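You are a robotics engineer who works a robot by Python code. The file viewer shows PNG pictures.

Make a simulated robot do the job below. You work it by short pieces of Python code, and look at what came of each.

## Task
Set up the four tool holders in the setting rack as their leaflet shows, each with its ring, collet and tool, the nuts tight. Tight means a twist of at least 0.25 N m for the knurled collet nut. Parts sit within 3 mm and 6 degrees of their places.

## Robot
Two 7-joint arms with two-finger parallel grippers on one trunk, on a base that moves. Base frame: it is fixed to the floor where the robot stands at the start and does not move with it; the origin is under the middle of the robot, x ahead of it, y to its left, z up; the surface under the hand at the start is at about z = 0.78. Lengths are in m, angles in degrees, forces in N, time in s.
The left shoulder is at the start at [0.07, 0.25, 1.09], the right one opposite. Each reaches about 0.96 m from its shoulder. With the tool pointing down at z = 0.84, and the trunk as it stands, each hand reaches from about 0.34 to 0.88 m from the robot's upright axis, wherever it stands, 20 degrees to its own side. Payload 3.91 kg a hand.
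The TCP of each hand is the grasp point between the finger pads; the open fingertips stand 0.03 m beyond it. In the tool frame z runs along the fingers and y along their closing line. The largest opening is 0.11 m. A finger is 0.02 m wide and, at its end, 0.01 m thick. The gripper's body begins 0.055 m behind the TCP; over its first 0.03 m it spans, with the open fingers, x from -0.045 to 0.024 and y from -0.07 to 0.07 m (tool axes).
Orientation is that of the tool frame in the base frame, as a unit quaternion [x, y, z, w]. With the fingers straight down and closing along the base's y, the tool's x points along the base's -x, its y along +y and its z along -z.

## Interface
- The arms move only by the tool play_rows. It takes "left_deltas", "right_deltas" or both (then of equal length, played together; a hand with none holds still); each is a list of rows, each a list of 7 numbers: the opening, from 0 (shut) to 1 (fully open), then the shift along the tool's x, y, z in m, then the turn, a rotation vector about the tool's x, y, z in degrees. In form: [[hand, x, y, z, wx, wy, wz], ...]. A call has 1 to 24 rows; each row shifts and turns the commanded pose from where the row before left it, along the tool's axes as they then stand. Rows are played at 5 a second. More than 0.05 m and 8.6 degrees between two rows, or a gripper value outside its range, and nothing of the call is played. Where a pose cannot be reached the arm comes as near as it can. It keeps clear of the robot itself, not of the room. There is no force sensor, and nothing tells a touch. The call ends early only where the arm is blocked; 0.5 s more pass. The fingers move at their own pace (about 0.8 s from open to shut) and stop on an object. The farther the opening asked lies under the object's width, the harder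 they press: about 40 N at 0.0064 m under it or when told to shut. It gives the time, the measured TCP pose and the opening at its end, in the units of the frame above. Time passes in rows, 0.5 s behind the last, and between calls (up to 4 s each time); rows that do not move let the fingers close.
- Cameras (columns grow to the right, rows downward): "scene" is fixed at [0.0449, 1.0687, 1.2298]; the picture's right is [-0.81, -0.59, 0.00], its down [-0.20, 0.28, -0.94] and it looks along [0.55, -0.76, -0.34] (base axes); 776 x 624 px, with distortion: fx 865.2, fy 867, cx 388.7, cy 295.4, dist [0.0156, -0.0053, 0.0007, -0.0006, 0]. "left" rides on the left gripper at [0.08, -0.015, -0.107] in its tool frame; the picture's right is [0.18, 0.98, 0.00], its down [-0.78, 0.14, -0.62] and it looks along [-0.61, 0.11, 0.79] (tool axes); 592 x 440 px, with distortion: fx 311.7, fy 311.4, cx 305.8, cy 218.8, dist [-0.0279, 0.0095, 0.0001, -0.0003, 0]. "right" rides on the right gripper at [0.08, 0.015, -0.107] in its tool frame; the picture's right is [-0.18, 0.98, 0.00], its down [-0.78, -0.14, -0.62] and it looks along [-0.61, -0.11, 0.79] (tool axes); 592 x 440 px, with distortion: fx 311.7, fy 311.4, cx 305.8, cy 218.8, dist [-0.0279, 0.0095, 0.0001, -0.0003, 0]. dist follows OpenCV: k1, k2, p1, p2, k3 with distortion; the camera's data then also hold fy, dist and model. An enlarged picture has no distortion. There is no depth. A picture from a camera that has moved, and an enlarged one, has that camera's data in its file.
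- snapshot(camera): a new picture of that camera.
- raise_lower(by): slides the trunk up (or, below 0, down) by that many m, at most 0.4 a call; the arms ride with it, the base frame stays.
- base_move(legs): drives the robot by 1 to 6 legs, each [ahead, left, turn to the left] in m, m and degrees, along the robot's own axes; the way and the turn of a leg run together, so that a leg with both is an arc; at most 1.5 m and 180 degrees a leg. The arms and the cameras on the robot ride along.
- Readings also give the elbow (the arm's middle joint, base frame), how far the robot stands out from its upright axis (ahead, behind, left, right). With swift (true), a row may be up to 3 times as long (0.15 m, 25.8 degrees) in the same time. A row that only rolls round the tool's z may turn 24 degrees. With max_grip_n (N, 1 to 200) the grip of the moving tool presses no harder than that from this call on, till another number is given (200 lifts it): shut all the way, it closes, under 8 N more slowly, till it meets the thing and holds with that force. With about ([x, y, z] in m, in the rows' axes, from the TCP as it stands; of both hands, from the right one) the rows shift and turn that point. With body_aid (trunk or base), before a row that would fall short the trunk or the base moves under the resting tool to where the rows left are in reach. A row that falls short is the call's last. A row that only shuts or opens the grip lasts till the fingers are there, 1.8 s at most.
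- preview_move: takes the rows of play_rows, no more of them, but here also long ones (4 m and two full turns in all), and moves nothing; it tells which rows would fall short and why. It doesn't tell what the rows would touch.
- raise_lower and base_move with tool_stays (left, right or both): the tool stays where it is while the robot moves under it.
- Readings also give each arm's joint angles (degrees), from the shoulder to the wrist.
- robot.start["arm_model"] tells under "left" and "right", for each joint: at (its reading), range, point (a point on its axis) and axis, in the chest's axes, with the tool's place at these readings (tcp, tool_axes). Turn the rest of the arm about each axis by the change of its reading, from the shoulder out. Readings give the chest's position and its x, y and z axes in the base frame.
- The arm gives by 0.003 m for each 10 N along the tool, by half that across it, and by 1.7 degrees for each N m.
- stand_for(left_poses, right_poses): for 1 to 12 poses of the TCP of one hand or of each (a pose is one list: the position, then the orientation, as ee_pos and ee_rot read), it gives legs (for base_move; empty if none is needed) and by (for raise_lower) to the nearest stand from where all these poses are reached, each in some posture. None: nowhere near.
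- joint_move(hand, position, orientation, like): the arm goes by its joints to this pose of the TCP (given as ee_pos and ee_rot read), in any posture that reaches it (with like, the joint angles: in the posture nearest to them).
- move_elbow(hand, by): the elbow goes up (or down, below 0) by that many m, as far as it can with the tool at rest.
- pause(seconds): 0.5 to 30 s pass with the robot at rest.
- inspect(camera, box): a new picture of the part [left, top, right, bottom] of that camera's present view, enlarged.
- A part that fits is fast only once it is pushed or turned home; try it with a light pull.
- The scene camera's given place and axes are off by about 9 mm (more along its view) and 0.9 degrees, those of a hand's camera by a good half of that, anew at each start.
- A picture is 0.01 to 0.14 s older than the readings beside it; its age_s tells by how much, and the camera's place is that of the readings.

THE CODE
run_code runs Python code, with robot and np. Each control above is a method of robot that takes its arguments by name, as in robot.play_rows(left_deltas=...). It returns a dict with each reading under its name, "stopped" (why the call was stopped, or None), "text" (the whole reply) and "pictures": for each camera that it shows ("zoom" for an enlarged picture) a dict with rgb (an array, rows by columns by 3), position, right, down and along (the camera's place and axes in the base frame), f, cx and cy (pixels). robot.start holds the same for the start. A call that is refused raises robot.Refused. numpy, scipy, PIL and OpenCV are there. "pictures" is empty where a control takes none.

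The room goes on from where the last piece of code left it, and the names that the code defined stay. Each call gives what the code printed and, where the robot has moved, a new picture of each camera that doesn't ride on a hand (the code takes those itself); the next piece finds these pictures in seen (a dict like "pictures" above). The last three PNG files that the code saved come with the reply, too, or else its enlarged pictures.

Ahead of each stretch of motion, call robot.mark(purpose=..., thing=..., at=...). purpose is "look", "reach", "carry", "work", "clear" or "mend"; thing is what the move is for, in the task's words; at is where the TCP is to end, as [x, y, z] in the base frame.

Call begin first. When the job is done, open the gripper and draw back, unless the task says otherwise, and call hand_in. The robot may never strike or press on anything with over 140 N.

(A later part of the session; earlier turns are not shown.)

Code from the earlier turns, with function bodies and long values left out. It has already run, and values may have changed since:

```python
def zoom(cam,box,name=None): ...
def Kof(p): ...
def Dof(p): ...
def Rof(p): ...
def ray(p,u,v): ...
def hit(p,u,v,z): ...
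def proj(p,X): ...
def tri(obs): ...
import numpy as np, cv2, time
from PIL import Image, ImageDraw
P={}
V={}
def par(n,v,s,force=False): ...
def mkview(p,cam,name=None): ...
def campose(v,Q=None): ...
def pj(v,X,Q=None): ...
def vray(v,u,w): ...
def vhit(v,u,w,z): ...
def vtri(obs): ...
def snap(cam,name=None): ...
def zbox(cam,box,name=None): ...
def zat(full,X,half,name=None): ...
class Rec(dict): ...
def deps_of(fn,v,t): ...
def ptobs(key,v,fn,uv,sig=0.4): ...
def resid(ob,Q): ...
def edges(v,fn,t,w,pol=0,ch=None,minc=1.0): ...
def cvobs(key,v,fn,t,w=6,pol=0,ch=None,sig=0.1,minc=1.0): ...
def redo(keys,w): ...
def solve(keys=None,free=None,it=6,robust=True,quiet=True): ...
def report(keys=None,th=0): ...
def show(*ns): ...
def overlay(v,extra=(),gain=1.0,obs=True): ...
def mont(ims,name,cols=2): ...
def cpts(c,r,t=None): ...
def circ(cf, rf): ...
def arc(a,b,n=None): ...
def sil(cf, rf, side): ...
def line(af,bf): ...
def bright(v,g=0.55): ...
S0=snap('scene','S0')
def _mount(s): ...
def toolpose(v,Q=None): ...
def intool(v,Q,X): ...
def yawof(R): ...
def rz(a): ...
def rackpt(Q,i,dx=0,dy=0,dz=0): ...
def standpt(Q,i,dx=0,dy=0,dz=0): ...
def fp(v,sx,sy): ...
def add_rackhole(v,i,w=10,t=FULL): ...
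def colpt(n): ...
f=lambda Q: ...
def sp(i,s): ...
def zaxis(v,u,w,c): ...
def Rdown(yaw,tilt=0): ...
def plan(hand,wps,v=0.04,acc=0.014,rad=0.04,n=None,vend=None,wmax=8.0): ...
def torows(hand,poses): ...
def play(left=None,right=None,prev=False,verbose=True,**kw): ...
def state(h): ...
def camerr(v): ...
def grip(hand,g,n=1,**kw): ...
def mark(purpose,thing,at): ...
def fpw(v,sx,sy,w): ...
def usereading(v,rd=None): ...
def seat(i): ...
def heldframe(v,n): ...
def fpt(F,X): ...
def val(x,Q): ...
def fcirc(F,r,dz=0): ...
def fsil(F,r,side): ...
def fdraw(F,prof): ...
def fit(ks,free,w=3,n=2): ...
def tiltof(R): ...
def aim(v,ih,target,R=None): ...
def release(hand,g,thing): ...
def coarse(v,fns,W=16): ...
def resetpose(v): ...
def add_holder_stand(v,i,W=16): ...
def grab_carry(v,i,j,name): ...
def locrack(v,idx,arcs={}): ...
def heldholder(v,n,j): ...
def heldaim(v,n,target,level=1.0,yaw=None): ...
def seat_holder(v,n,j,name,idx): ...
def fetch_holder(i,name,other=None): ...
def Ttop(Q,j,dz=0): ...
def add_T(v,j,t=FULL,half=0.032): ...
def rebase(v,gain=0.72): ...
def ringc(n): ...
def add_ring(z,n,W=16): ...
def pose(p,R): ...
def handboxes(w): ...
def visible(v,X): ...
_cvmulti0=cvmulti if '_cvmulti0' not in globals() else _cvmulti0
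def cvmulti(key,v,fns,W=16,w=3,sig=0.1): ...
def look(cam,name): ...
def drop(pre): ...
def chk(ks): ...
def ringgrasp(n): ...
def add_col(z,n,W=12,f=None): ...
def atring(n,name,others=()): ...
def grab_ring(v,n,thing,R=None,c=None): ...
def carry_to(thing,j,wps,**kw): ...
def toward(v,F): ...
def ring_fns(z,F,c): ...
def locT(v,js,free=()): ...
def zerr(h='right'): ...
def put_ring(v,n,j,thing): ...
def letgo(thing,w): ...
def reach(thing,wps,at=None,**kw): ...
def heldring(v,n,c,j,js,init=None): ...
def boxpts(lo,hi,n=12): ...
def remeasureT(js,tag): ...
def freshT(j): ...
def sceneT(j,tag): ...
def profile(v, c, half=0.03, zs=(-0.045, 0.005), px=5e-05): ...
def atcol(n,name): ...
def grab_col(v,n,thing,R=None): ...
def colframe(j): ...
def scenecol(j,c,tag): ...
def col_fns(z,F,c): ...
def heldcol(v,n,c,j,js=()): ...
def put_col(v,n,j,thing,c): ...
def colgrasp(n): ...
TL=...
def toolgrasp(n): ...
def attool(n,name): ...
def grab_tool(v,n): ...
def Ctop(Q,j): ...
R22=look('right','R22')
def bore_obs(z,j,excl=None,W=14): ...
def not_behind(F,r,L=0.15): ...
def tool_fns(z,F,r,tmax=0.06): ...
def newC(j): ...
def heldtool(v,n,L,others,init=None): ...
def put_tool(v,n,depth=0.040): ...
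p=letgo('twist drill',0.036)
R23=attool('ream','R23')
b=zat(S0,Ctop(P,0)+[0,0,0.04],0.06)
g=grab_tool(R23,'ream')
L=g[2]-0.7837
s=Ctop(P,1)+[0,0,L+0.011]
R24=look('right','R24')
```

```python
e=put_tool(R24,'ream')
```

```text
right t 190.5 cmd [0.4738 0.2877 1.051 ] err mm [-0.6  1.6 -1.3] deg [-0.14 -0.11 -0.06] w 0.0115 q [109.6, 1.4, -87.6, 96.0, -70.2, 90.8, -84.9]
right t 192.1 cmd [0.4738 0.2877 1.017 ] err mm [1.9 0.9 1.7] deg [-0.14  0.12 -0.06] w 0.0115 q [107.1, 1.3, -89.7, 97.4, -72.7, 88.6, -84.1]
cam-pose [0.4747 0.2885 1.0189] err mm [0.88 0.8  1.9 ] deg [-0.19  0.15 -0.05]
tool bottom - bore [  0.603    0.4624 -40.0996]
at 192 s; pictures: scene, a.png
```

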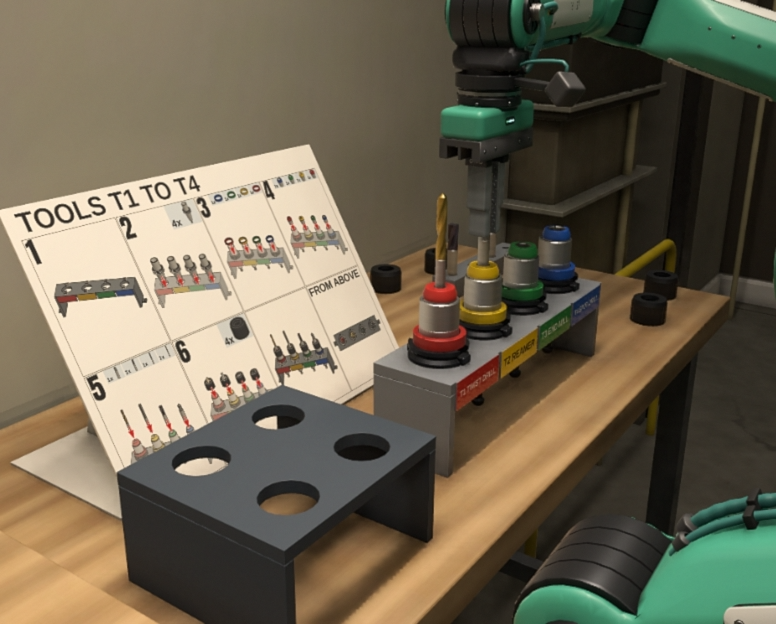

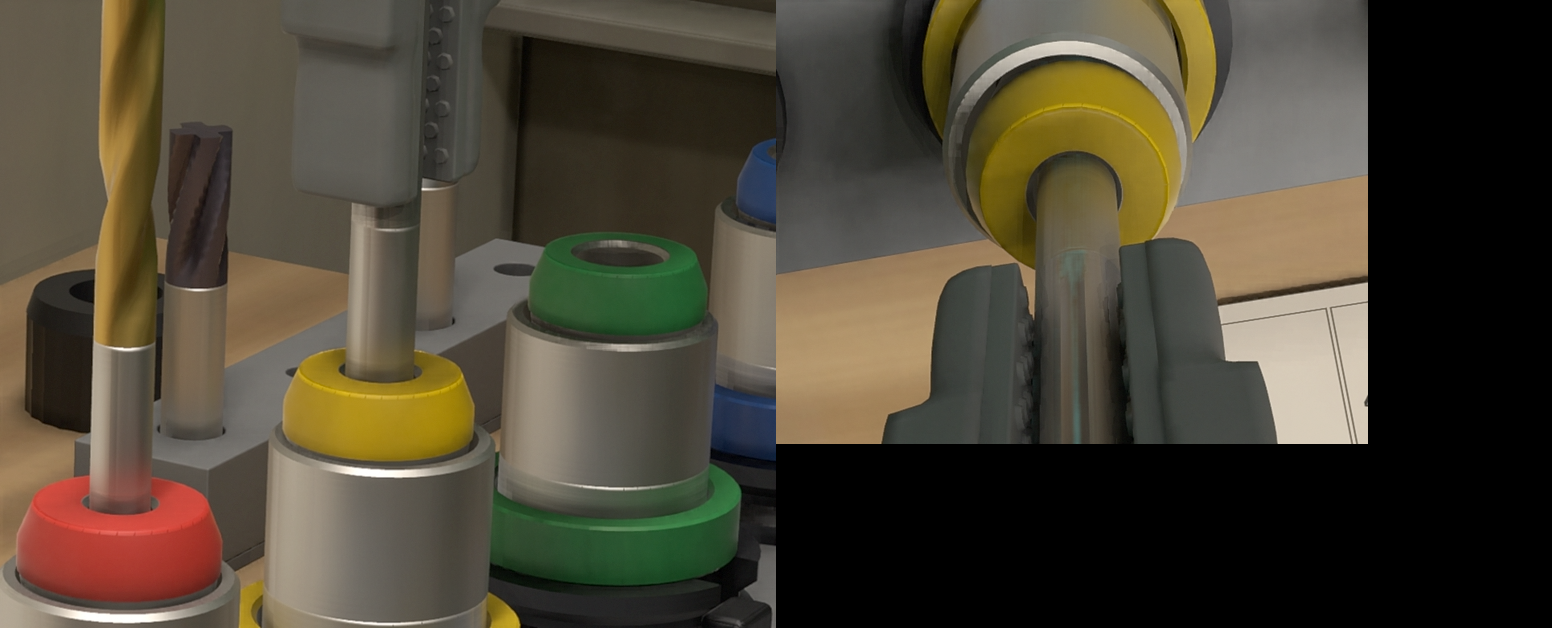

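```python
p=letgo('reamer',0.038);g=toolgrasp('mill')
reach('end mill',[(p+[0.085,0,0.015],),([g[0],g[1],1.0],Rdown(0),0.042),(g,)],g,rad=[0.04,0.045],vend=(0.05,0.02),v=0.045)
R25=attool('mill','R25')
```

```text
preview 16 rows: every row is in reach
right t 196.9 cmd [ 0.7076 -0.035   0.876 ] err mm [-1.7 -2.9 -1.9] deg [ 0.    0.11 -0.46] w 0.0422 q [93.1, 34.8, -98.6, 84.5, -86.7, 83.5, -130.3]
R25mill 14 0.11 | R25mill.1 14 0.10 | R25mill.2 8 0.12
cam-pose [ 0.7061 -0.0393  0.8764] err mm [-1.51 -4.26  0.39] deg [-0.04  0.07 -0.48]
at 197 s; pictures: scene, a.png
```

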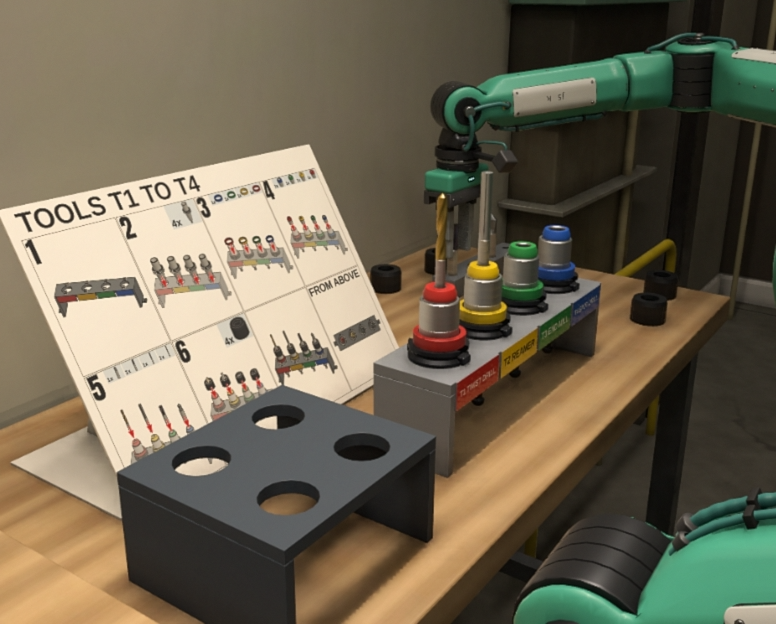

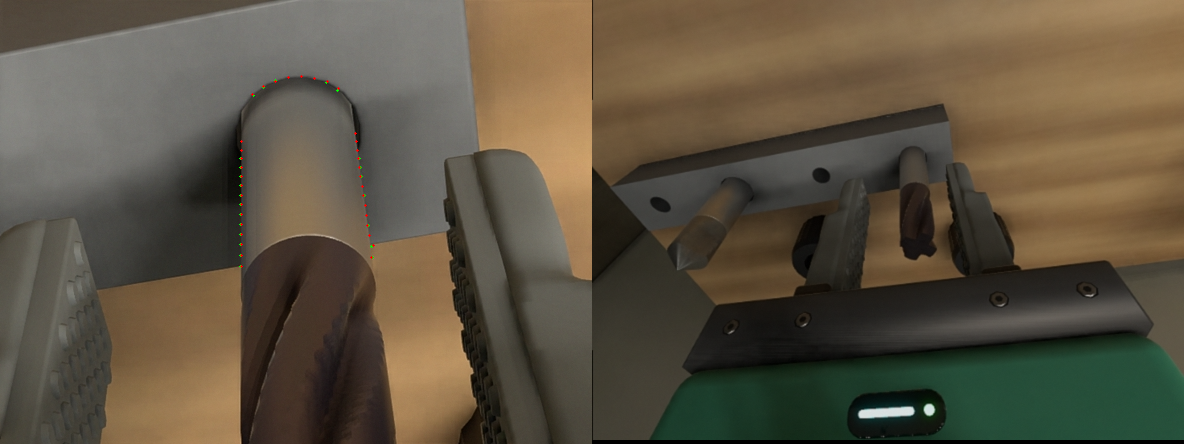

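```python
def grab_tool(v,n):
    t=TL[n];rebase(v,0.85);g=toolgrasp(n);R=Rdown(0);d=2*t['r']
    mark('reach',t['name'],g)
    r=play(right=[(g,R,d+0.018),(g,R,d+0.010),(g,R,0.0)]);assert d-0.004<r['right_gripper_width']<d+0.002
    return g
g=grab_tool(R25,'mill');L=g[2]-0.7837
s=Ctop(P,2)+[0,0,L+0.011]
carry_to('end mill',2,[(g+[0,0,0.085],),([0.60,0.06,s[2]+0.025],),(s+[0,0,0.03],),(s,)],rad=[0.04,0.08,0.025],vend=(0.012,0.012))
R26=look('right','R26');heldtool(R26,'mill',L,[3])
```

```text
right t 198.0 cmd [ 0.7076 -0.035   0.876 ] err mm [ 0.1  1.  -1.9] deg [0.11 0.11 0.11] w 0.0154 q [93.0, 34.3, -98.5, 84.2, -86.9, 83.3, -130.6]
preview 15 rows: every row is in reach
right t 201.4 cmd [0.4747 0.196  1.0574] err mm [ 0.5  1.2 -0.3] deg [0.23 0.   0.11] w 0.0153 q [111.3, 14.7, -88.3, 107.7, -68.5, 90.1, -86.8]
R26C3_B3 36 0.03 | R26SC3_B3 36 0.03 | R26t 22 0.06 | R26t.1 16 0.09 | R26t.2 11 0.02 | R26St 19 0.02 | R26St.1 22 0.03 | R26St.2 8 0.27 | R26t_B2 21 0.02 | R26St_B2 36 0.02
itmill [-0.08 -0.17 91.73  2.3  -0.85  0.  ] +- [0.12 0.04 0.29 1.33 2.66 1.  ]
C2 [ 0.24 -0.95  0.14  0.84  0.33] +- [0.16 0.3  0.11 3.53 3.64]
C3 [-0.9  -0.28  0.13  0.25 -0.22] +- [0.18 0.34 0.11 3.28 3.39]
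cam-pose [0.4744 0.1964 1.058 ] err mm [-0.26  0.44  0.65] deg [ 0.17 -0.06  0.11]
tool bottom - bore [-0.0084  0.492  12.2235] tilt [-0.11 -0.04]
at 201 s; pictures: scene, a.png
```

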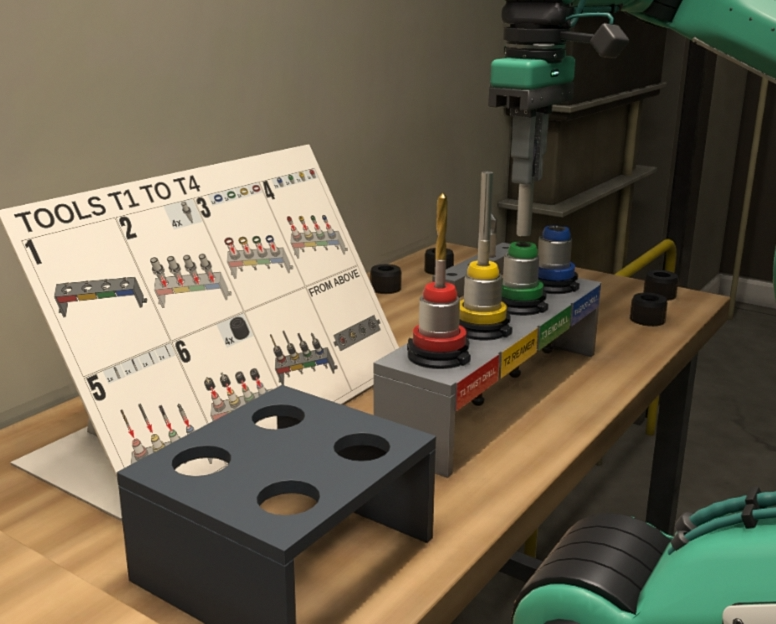

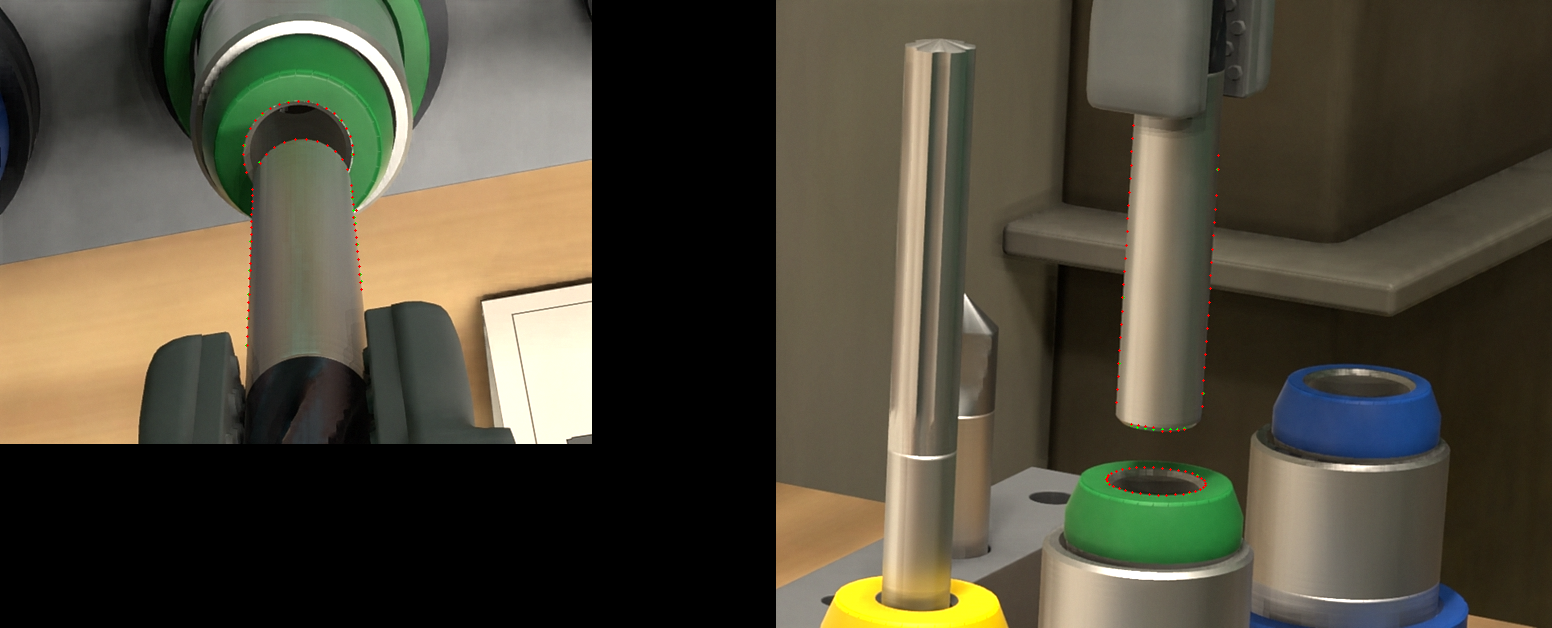

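```python
e=put_tool(R26,'mill')
```

```text
right t 203.0 cmd [0.4746 0.196  1.0378] err mm [ 0.5  1.4 -1.5] deg [-0.03  0.09  0.01] w 0.0153 q [109.6, 14.7, -89.6, 108.7, -70.5, 88.8, -86.2]
right t 204.5 cmd [0.4746 0.196  1.0038] err mm [ 0.2 -0.2  1.1] deg [-0.03 -0.03  0.01] w 0.0153 q [107.6, 14.7, -92.1, 110.3, -73.4, 86.2, -85.4]
cam-pose [0.4747 0.1962 1.0058] err mm [0.08 0.2  1.96] deg [-0.04 -0.    0.01]
tool bottom - bore [  0.0877   0.1343 -40.0411]
at 205 s; pictures: scene, a.png
```

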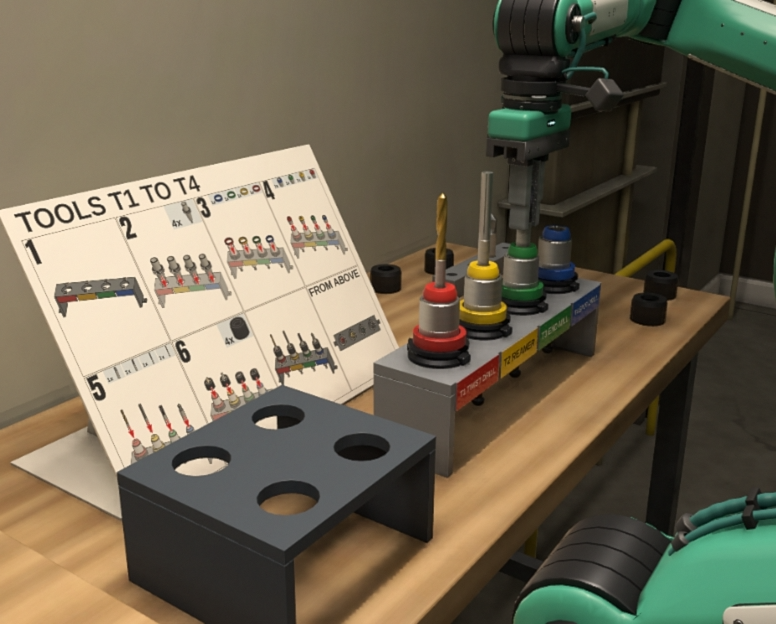

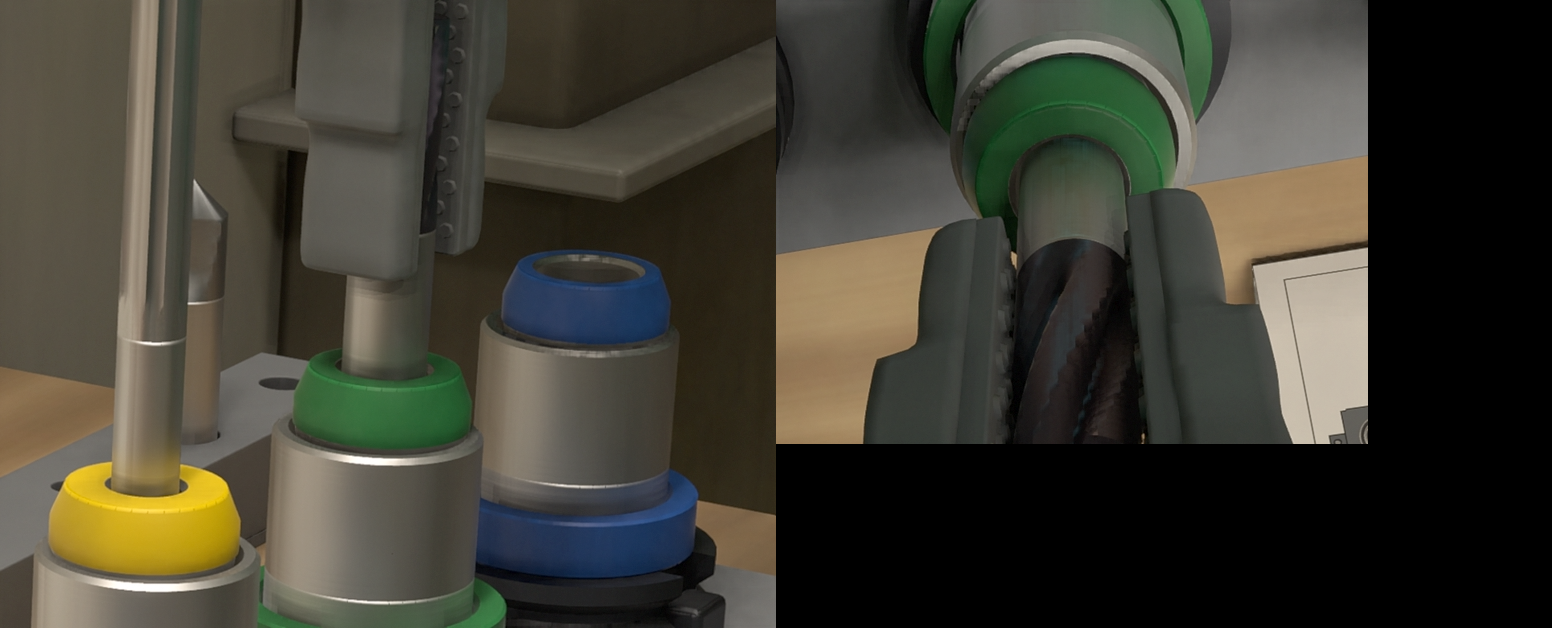

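```python
p=letgo('end mill',0.042);g=toolgrasp('spot')
reach('spot drill',[(p+[0.085,0,0.015],),([g[0],g[1],0.99],Rdown(0),0.046),(g,)],g,rad=[0.04,0.045],vend=(0.05,0.02),v=0.045)
R27=attool('spot','R27')
zbox('right',[200,170,400,320],'R27nut')
```

```text
preview 16 rows: every row is in reach
right t 209.5 cmd [ 0.7091 -0.155   0.872 ] err mm [1.3 2.2 0.3] deg [0.   0.34 0.23] w 0.0461 q [92.4, 45.1, -99.0, 83.3, -87.3, 83.2, -142.4]
R27spot 14 0.04 | R27spot.1 14 0.05 | R27spot.2 9 0.14
cam-pose [ 0.7094 -0.1531  0.8739] err mm [0.26 1.94 1.94] deg [-0.08  0.3   0.2 ]
at 210 s; pictures: scene, a.png
```

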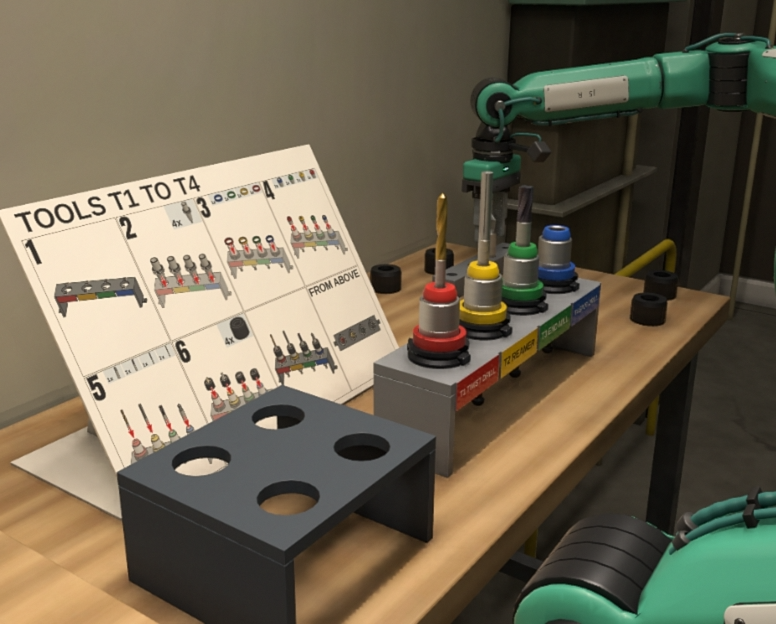

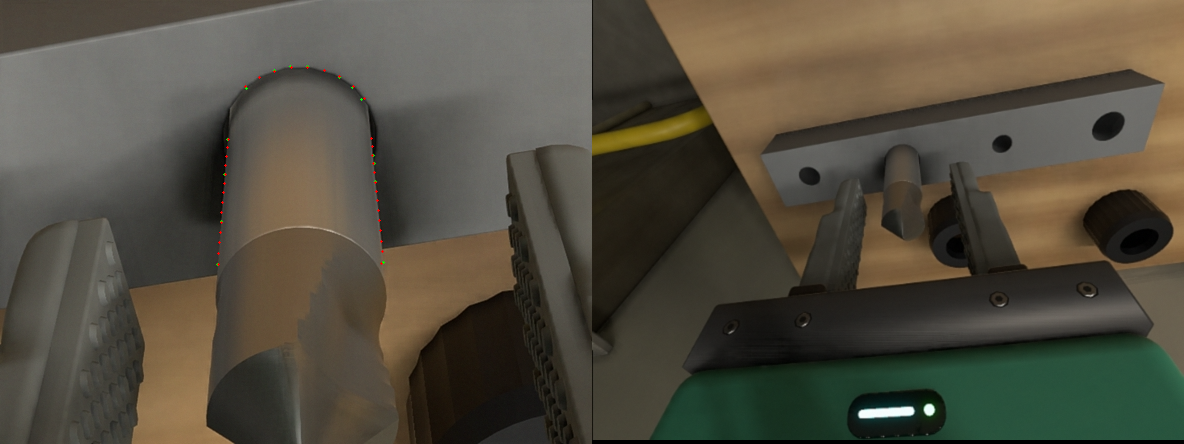

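```python
g=grab_tool(R27,'spot');L=g[2]-0.7837
s=Ctop(P,3)+[0,0,L+0.011]
carry_to('spot drill',3,[(g+[0,0,0.085],),([0.60,-0.04,s[2]+0.025],),(s+[0,0,0.03],),(s,)],rad=[0.04,0.08,0.025],vend=(0.012,0.012))
R28=look('right','R28');heldtool(R28,'spot',L,[])
```

```text
right t 210.7 cmd [ 0.7091 -0.155   0.872 ] err mm [ 0.   1.6 -1.8] deg [-0.11  0.   -0.34] w 0.0194 q [92.3, 45.3, -99.0, 83.4, -87.7, 82.9, -142.0]
preview 15 rows: every row is in reach
right t 214.9 cmd [0.4747 0.1068 1.0534] err mm [ 0.8 -0.6 -6.5] deg [-0.23  0.   -0.34] w 0.0194 q [111.8, 28.0, -89.1, 116.3, -67.9, 91.5, -91.1]
R28t 22 0.05 | R28t.1 15 0.06 | R28t.2 12 0.04 | R28St 22 0.05 | R28St.1 22 0.03 | R28St.2 8 0.07 | R28t_B3 21 0.03 | R28St_B3 36 0.03
itspot [ 0.6  -0.13 86.59  1.61  4.41 -0.  ] +- [0.12 0.04 0.31 1.43 2.8  1.  ]
C3 [-0.72 -0.58  0.08  1.85  0.43] +- [0.18 0.38 0.12 3.41 3.53]
cam-pose [0.4759 0.1064 1.049 ] err mm [ 1.17 -0.39 -4.34] deg [-0.19 -0.09 -0.28]
tool bottom - bore [ 0.5122 -0.5108  8.4167] tilt [0.17 0.28]
at 215 s; pictures: scene, a.png
```

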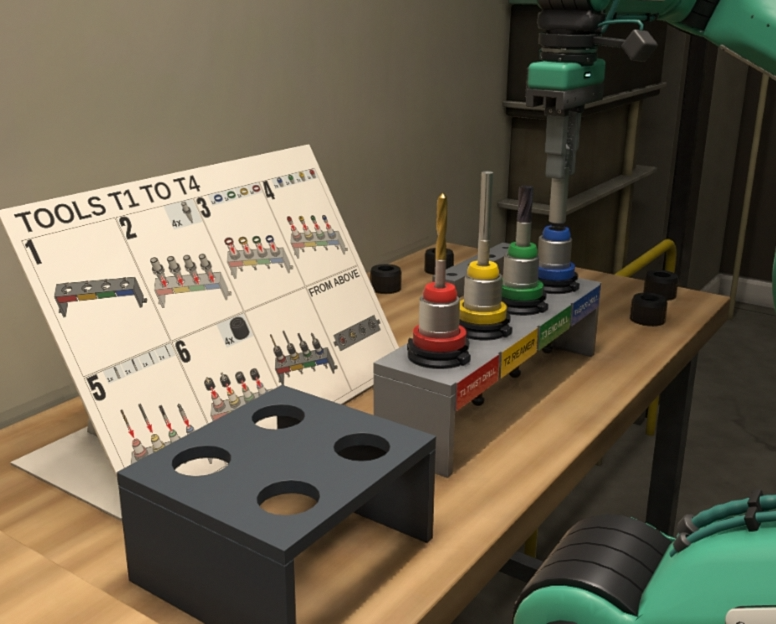

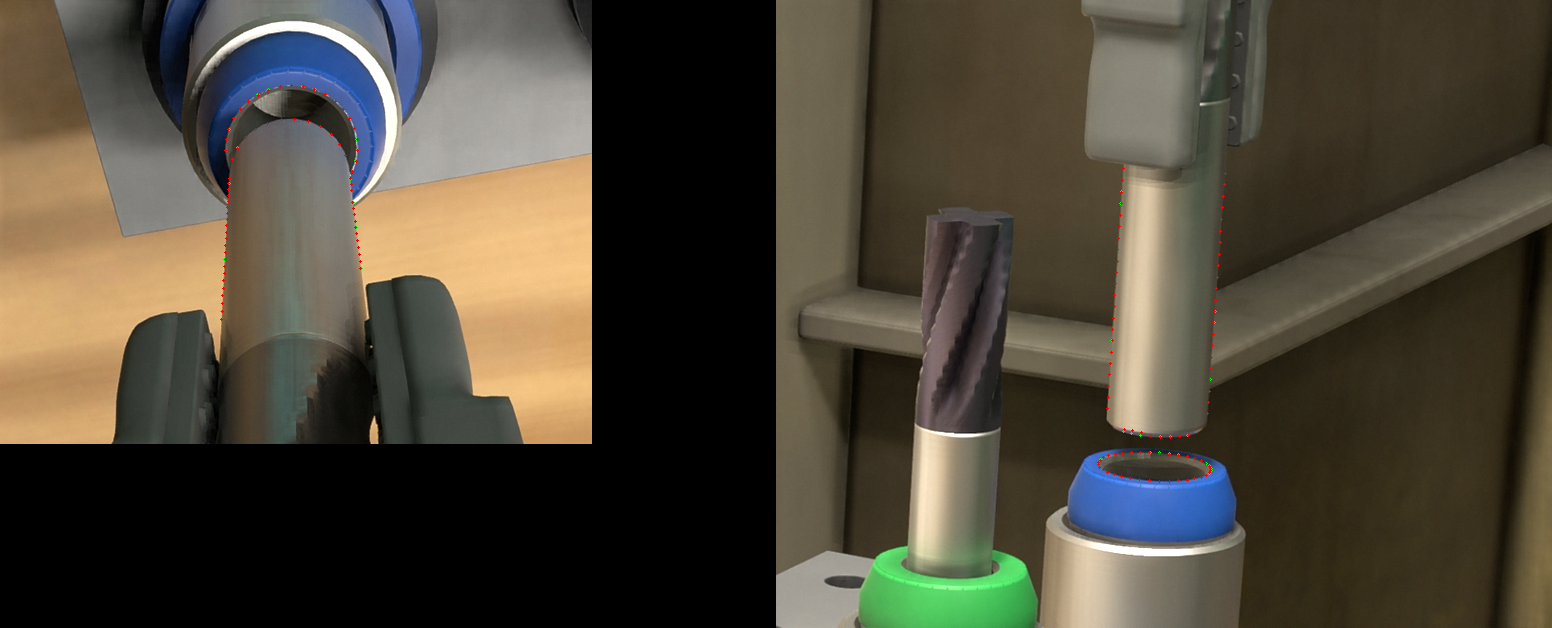

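```python
e=put_tool(R28,'spot')
zbox('scene',[600,240,730,345],'S28n1');zbox('scene',[360,220,490,325],'S28n2')
mont([bright(V['S28n1']),bright(V['S28n2'])],'b.png')
```

```text
right t 216.6 cmd [0.4751 0.1065 1.0326] err mm [0.7 0.3 0.3] deg [ 0.08 -0.24  0.05] w 0.0194 q [110.4, 28.1, -90.0, 117.5, -70.1, 90.1, -90.4]
right t 218.1 cmd [0.4751 0.1065 0.9986] err mm [-0.2  0.8  1.6] deg [-0.04 -0.35  0.05] w 0.0194 q [108.2, 28.1, -92.5, 119.2, -73.6, 87.5, -89.4]
cam-pose [0.4747 0.1066 1.0005] err mm [-0.44  0.1   1.89] deg [-0.01 -0.24  0.08]
tool bottom - bore [ -0.0774   0.0881 -40.1138]
at 218 s; pictures: scene, a.png, b.png
```

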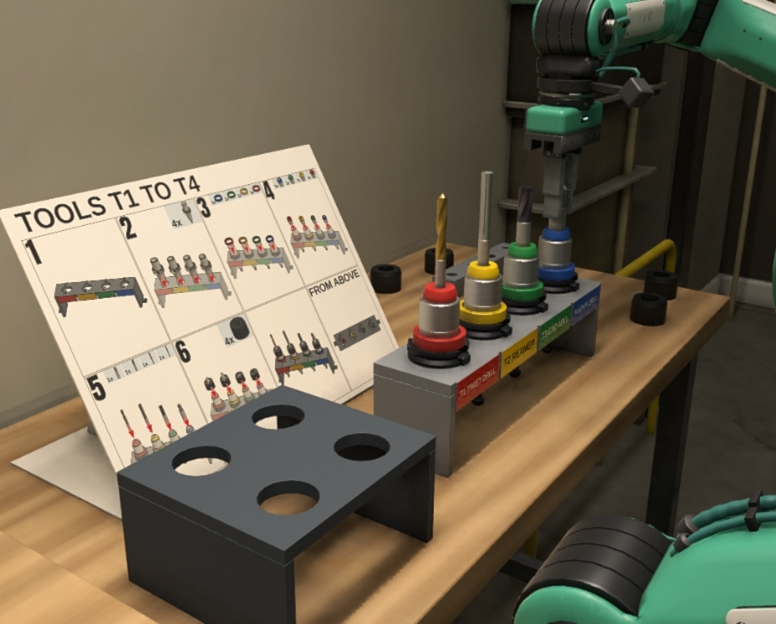

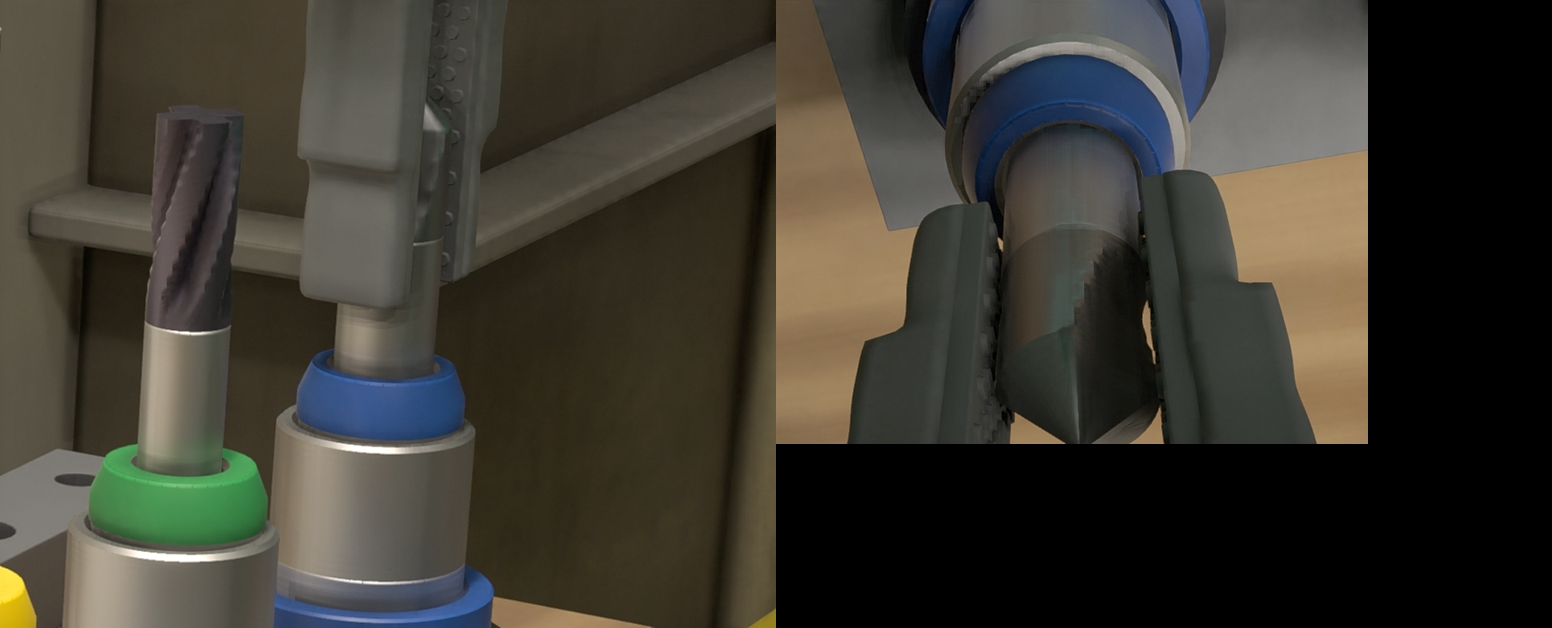

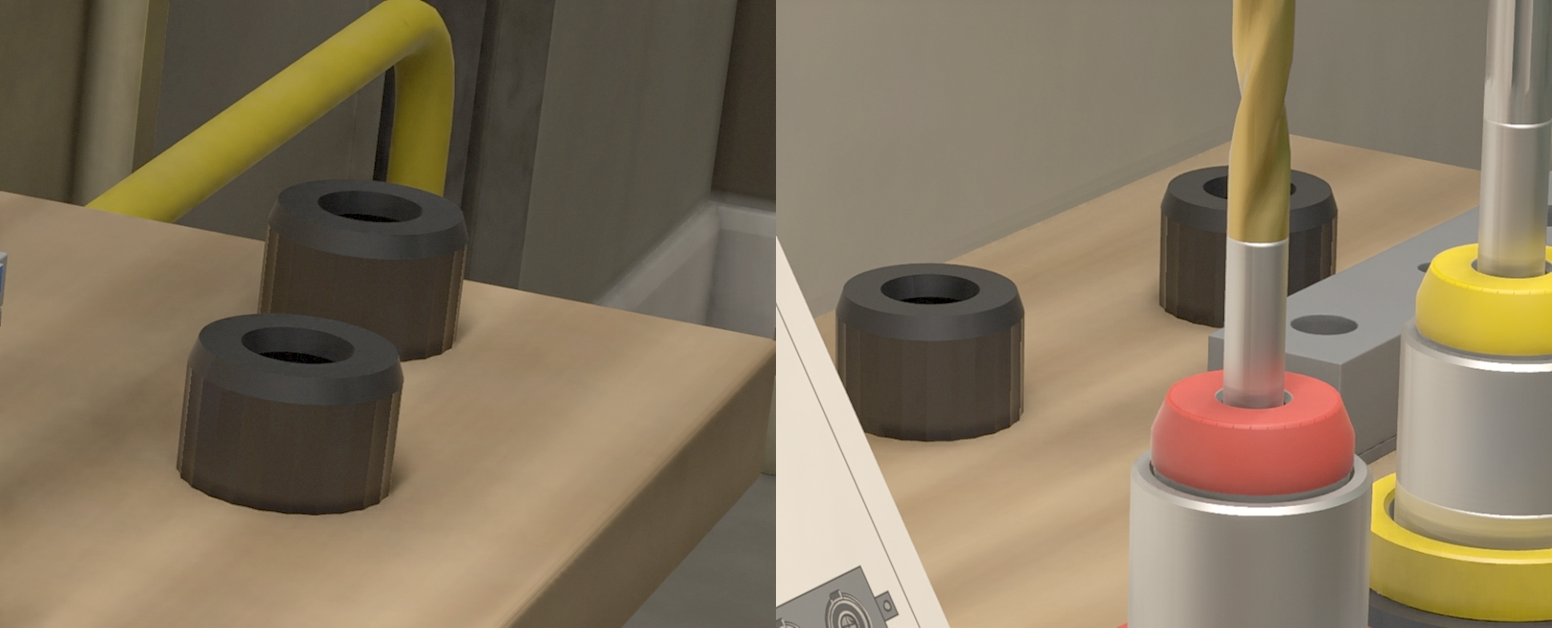

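```python
par('nutz',0.8137,0.0005);par('nutr',[0.013,0.023,0.0249,0.034],[0.0004,0.0004,0.0003,0.0005])
def nutframe(n): return lambda Q:(np.r_[Q[n],Q['nutz']],np.eye(3))
def nr(i,s=1): return lambda Q:s*Q['nutr'][i]
def nut_fns(z,F,hole=True):
    a=toward(z,F)
    f=[(fcirc(F,nr(1)),arc(a+110,a+250,18),0,None),(fcirc(F,nr(2),nr(3,-1)),arc(a-65,a+65,18),0,None)]+[(fsil(F,nr(2),s),np.linspace(-0.031,-0.009,8),0,None) for s in (1,-1)]
    if hole: f.append((fcirc(F,nr(0)),arc(0,348,30),1,None))
    return f
def gam(z,g=0.5):
    z['rgb']=bright(z,g);z.pop('sm',None);return z
ks=[]
for n,X,vn in [('nA',P['nutAt'],'S28n2'),('nB',[0.786,-0.1221],'S28n2'),('nC',[0.4427,-0.2228],'S28n1'),('nD',[0.4201,-0.1074],'S28n1')]:
    par(n,X[:2],0.01)
    if not V[vn].get('g'): gam(V[vn]);V[vn]['g']=1
    ks+=_cvmulti0(vn+n,V[vn],nut_fns(V[vn],nutframe(n)),8,3)
for n,vn in [('nD','R7nut'),('nA','R0nutA')]:
    gam(V[vn]);ks+=_cvmulti0(vn+n,V[vn],nut_fns(V[vn],nutframe(n))[-1:],24,3)
fit(ks,['nA','nB','nC','nD','nutr','nutz']);chk(ks);show('nA','nB','nC','nD','nutr','nutz')
mont([overlay(V[k]) for k in ('S28n1','S28n2','R7nut','R0nutA')],'b.png')
OV=0.017
def nutgrasp(n): return np.r_[P[n],P['nutz'][0]-OV+0.03]
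def atnut(n,name):
    v=look('right',name);F=nutframe(n);z=gam(zat(v,F(P)[0]-[0,0,0.012],0.042,name+n));ks=cvmulti(z['name'],z,nut_fns(z,F),24,3)
    fit(ks,[v['deps'][1]]);chk(ks);camerr(v);mont([overlay(z),v],'a.png');return v
p=letgo('spot drill',0.046);g=nutgrasp('nD')
reach('collet nut',[(p+[0,0,0.075],),([g[0],g[1],1.03],Rdown(10),0.072),(g+[0,0,0.028],)],g,rad=[0.025,0.07],vend=(0.02,0.015),v=0.045)
R29=atnut('nD','R29')
```

```text
S28n2nA 18 0.03 | S28n2nA.1 15 0.03 | S28n2nA.2 8 0.05 | S28n2nA.3 5 0.05 | S28n2nA.4 30 0.04 | S28n2nB 13 0.03 | S28n2nB.1 10 0.05 | S28n2nB.2 6 0.02 | S28n2nB.3 8 0.01 | S28n2nB.4 18 0.03 | S28n1nC 18 0.04 | S28n1nC.1 11 0.07 | S28n1nC.2 8 0.25 | S28n1nC.3 6 0.02 | S28n1nC.4 30 0.05 | S28n1nD 18 0.06 | S28n1nD.1 18 0.06 | S28n1nD.2 8 0.06 | S28n1nD.3 8 0.01 | S28n1nD.4 30 0.03 | R7nutnD 21 0.05 | R0nutAnA 24 0.06
nA [803.1    7.48] +- [0.07 0.09]
nB [ 785.47 -121.4 ] +- [0.11 0.17]
nC [ 442.84 -223.13] +- [0.07 0.18]
nD [ 420.5  -107.91] +- [0.02 0.03]
nutr [13.1  22.85 24.82 33.81] +- [0.02 0.1  0.02 0.05]
nutz [813.91] +- [0.05]
preview 13 rows: every row is in reach
right t 221.8 cmd [ 0.4205 -0.1079  0.8549] err mm [0.4 0.9 1.1] deg [ 0.24 -0.09  0.21] w 0.0723 q [93.6, 66.3, -101.8, 138.3, -95.5, 83.0, -118.0]
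R29nD 18 0.01 | R29nD.1 18 0.34 | R29nD.2 7 0.28 | R29nD.3 8 0.15 | R29nD.4 25 0.09
cam-pose [ 0.4213 -0.1077  0.8562] err mm [0.76 0.17 1.26] deg [ 0.23 -0.02  0.19]
at 222 s; pictures: scene, b.png, a.png
```

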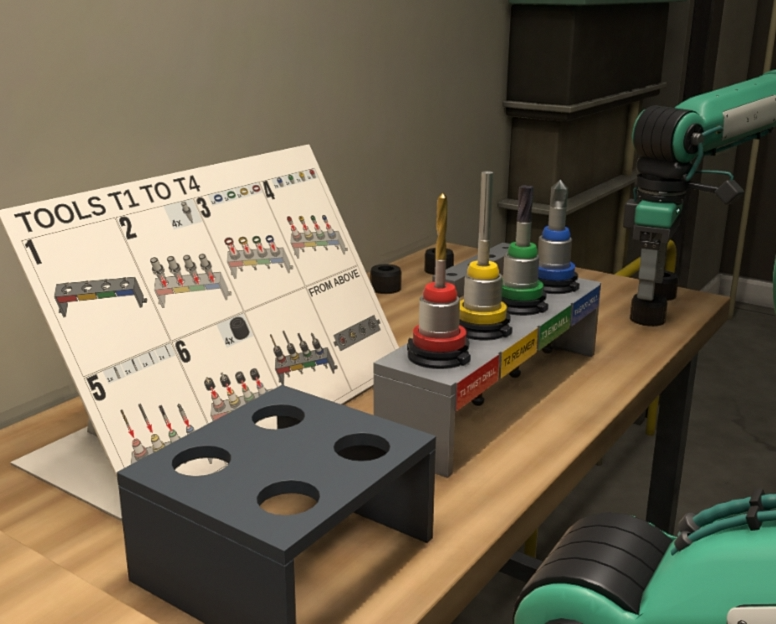

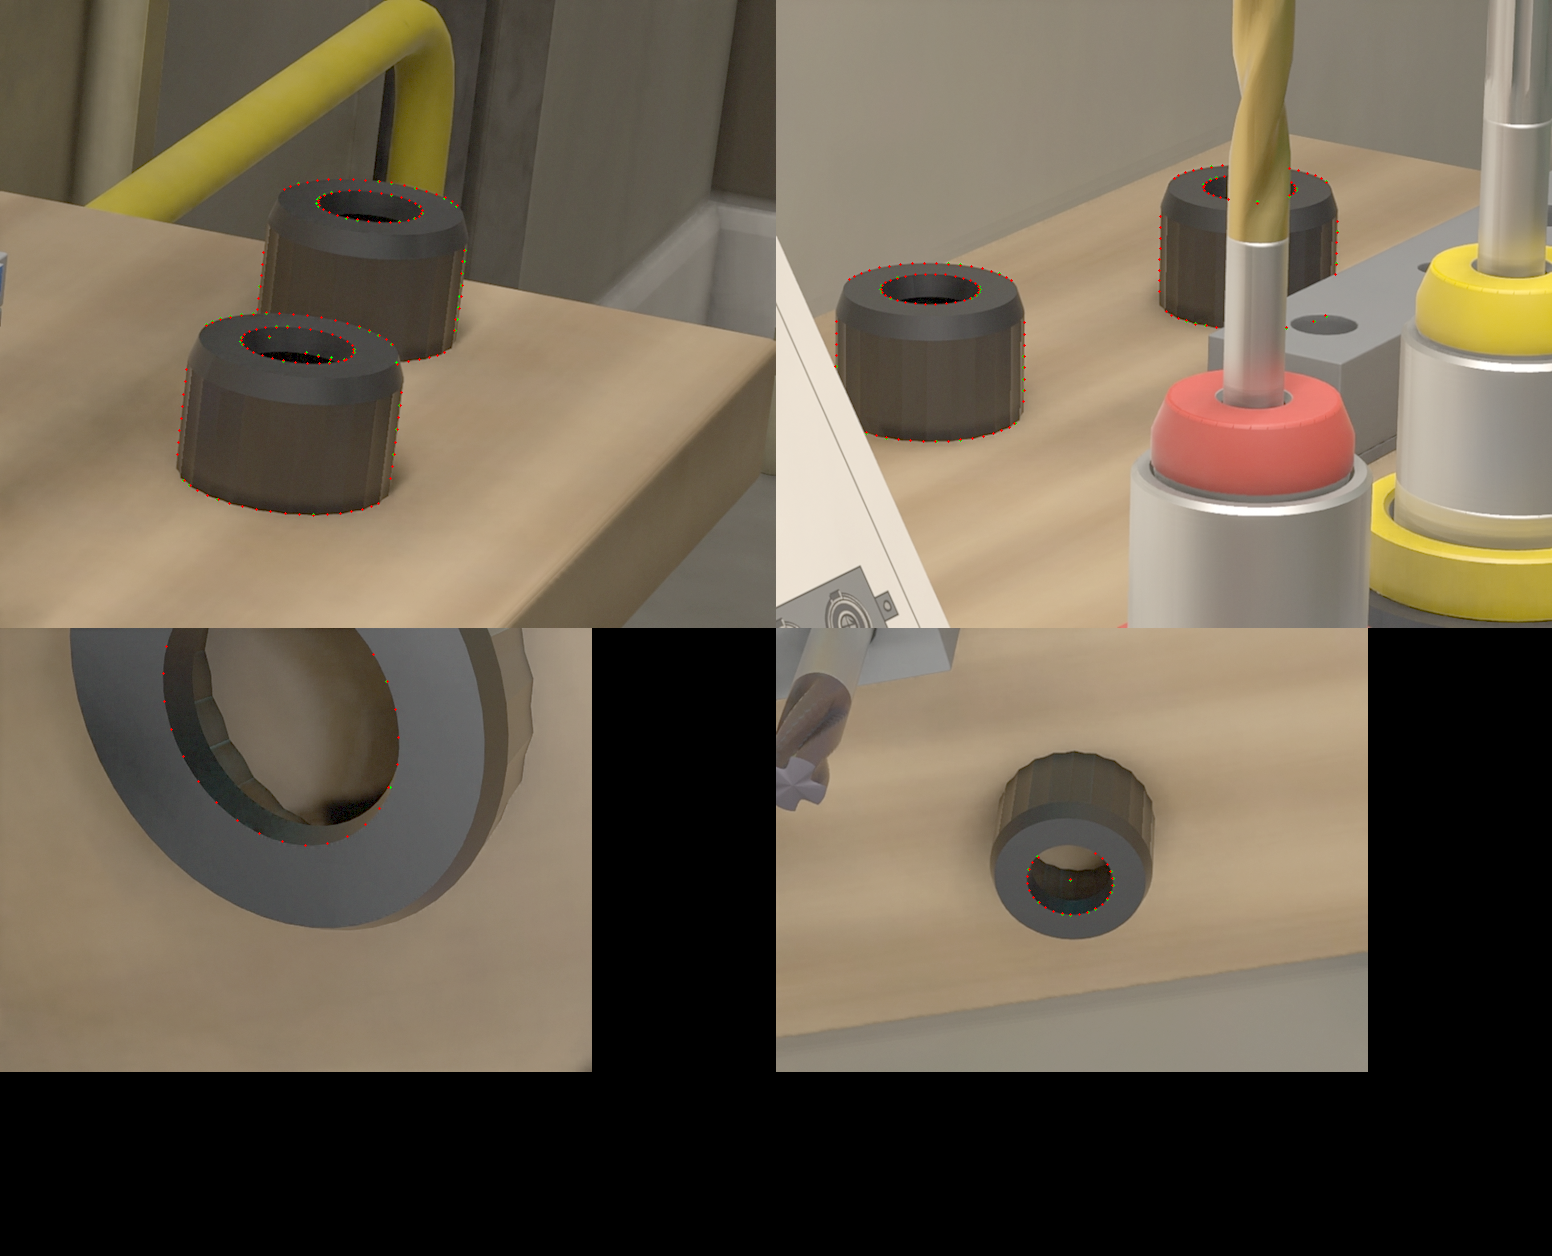

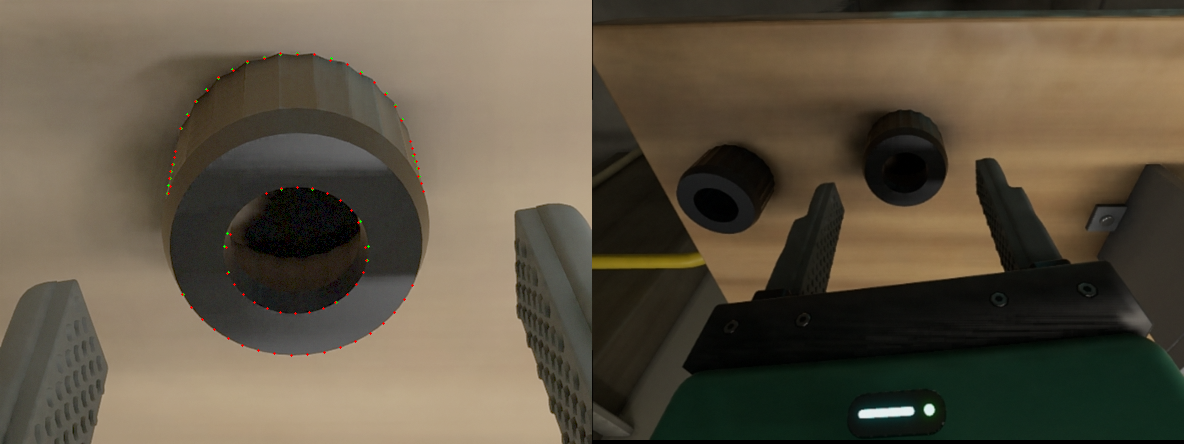

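```python
def grab_nut(v,n,R,g=None):
    rebase(v);g=nutgrasp(n) if g is None else g
    mark('reach','collet nut',g)
    r=play(right=[(g+[0,0,0.019],R,0.068),(g+[0,0,0.009],R,0.065),(g+[0,0,0.002],R,0.061),(g,R,0.057),(g,R,0.0)])
    assert 0.045<r['right_gripper_width']<0.052
    return g
def Tframe(j): return lambda Q:(Ttop(Q,j),np.eye(3))
def nutbottom(F): return lambda Q:(F(Q)[0]-F(Q)[1][:,2]*0.034,F(Q)[1])
def holder_fns(z,j,F=None):
    G=Tframe(j);out=[]
    for s in (1,-1):
        fn=fsil(G,'hro',s);t=np.linspace(-0.029,-0.003,14)
        if F is not None: t=t[not_behind(nutbottom(F),0.025,0.034)(z,fn(P,campose(z)[0],t))]
        if len(t)>=5: out.append((fn,t,0,None))
    return out
par('hro',0.020,0.0002,True)
def heldnut(v,n,j,init=None,hole=True):
    nm=v['name']
    if n not in P: par(n,[0,0,0.013,0,0,0] if init is None else init,[.002,.001,.002,.008,.015,.001])
    F=heldframe(v,n);c=F(P)[0];top=Ttop(P,j)
    a=gam(zat(v,c-[0,0,0.022],0.048,nm+'n'),.6);b=gam(zat(S0,c-[0,0,0.02],0.04,nm+'Sn'),.6)
    a2=zat(v,top-[0,0,0.016],0.035,nm+'h');b2=zat(S0,top-[0,0,0.01],0.03,nm+'Sh')
    freshT(j)
    k1=cvmulti(nm+'n',a,nut_fns(a,F,hole),24,3)+cvmulti(nm+'Sn',b,nut_fns(b,F,hole),24,3)
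    fit(k1,[v['deps'][1],n])
    k2=cvmulti(nm+'h',a2,holder_fns(a2,j,F),16,3)+cvmulti(nm+'Sh',b2,holder_fns(b2,j,F),8,3)
    fit(k1+k2,[v['deps'][1],n,'T%d'%j]);chk(k1+k2);show(n,'T%d'%j);camerr(v)
    print('nut bottom - holder top',(nutbottom(F)(P)[0]-Ttop(P,j))*1000,'tilt',tiltof(F(P)[1]))
    mont([overlay(a),overlay(b),overlay(a2,[],1.4),overlay(b2,[],1.4)],'a.png')
g=grab_nut(R29,'nD',Rdown(10))
Y0=66;s=Ttop(P,3)+[0,0,0.047+0.053]
carry_to('collet nut',3,[([g[0],g[1],1.085],Rdown(35)),(s+[0,0,0.05],Rdown(Y0)),(s,)],rad=[0.08,0.02],vend=(0.03,0.014))
R30=look('right','R30');heldnut(R30,'inD',3)
```

```text
right t 224.4 cmd [ 0.4205 -0.1079  0.8269] err mm [ 2.1 -0.3 -0.3] deg [-0.35  0.08  0.33] w 0.0484 q [90.0, 65.7, -103.6, 137.4, -100.2, 81.0, -117.8]
preview 16 rows: every row is in reach
right t 228.1 cmd [0.4754 0.1074 1.0419] err mm [-1.3  3.  -2.2] deg [-0.32 -0.35 -0.24] w 0.0484 q [108.4, 27.3, -86.0, 116.5, -70.2, 93.9, -155.4]
R30n 18 0.04 | R30n.1 18 0.47 | R30n.2 8 0.04 | R30n.3 23 0.05 | R30Sn 11 0.02 | R30Sn.1 18 0.06 | R30Sn.2 8 0.02 | R30Sn.3 20 0.03 | R30h 13 0.07 | R30h.1 13 0.13 | R30Sh 14 0.02 | R30Sh.1 12 0.01
inD [ 1.16 -0.04 13.65 -2.22 -1.78 -0.  ] +- [0.07 0.03 0.07 1.36 1.74 1.  ]
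T3 [-0.17  0.26] +- [0.15 0.34]
cam-pose [0.4747 0.1106 1.0401] err mm [-0.76  3.21 -1.79] deg [-0.28 -0.31 -0.22]
nut bottom - holder top [-0.9953  2.0778 50.56  ] tilt [-0.24  0.14]
at 228 s; pictures: scene, a.png
```

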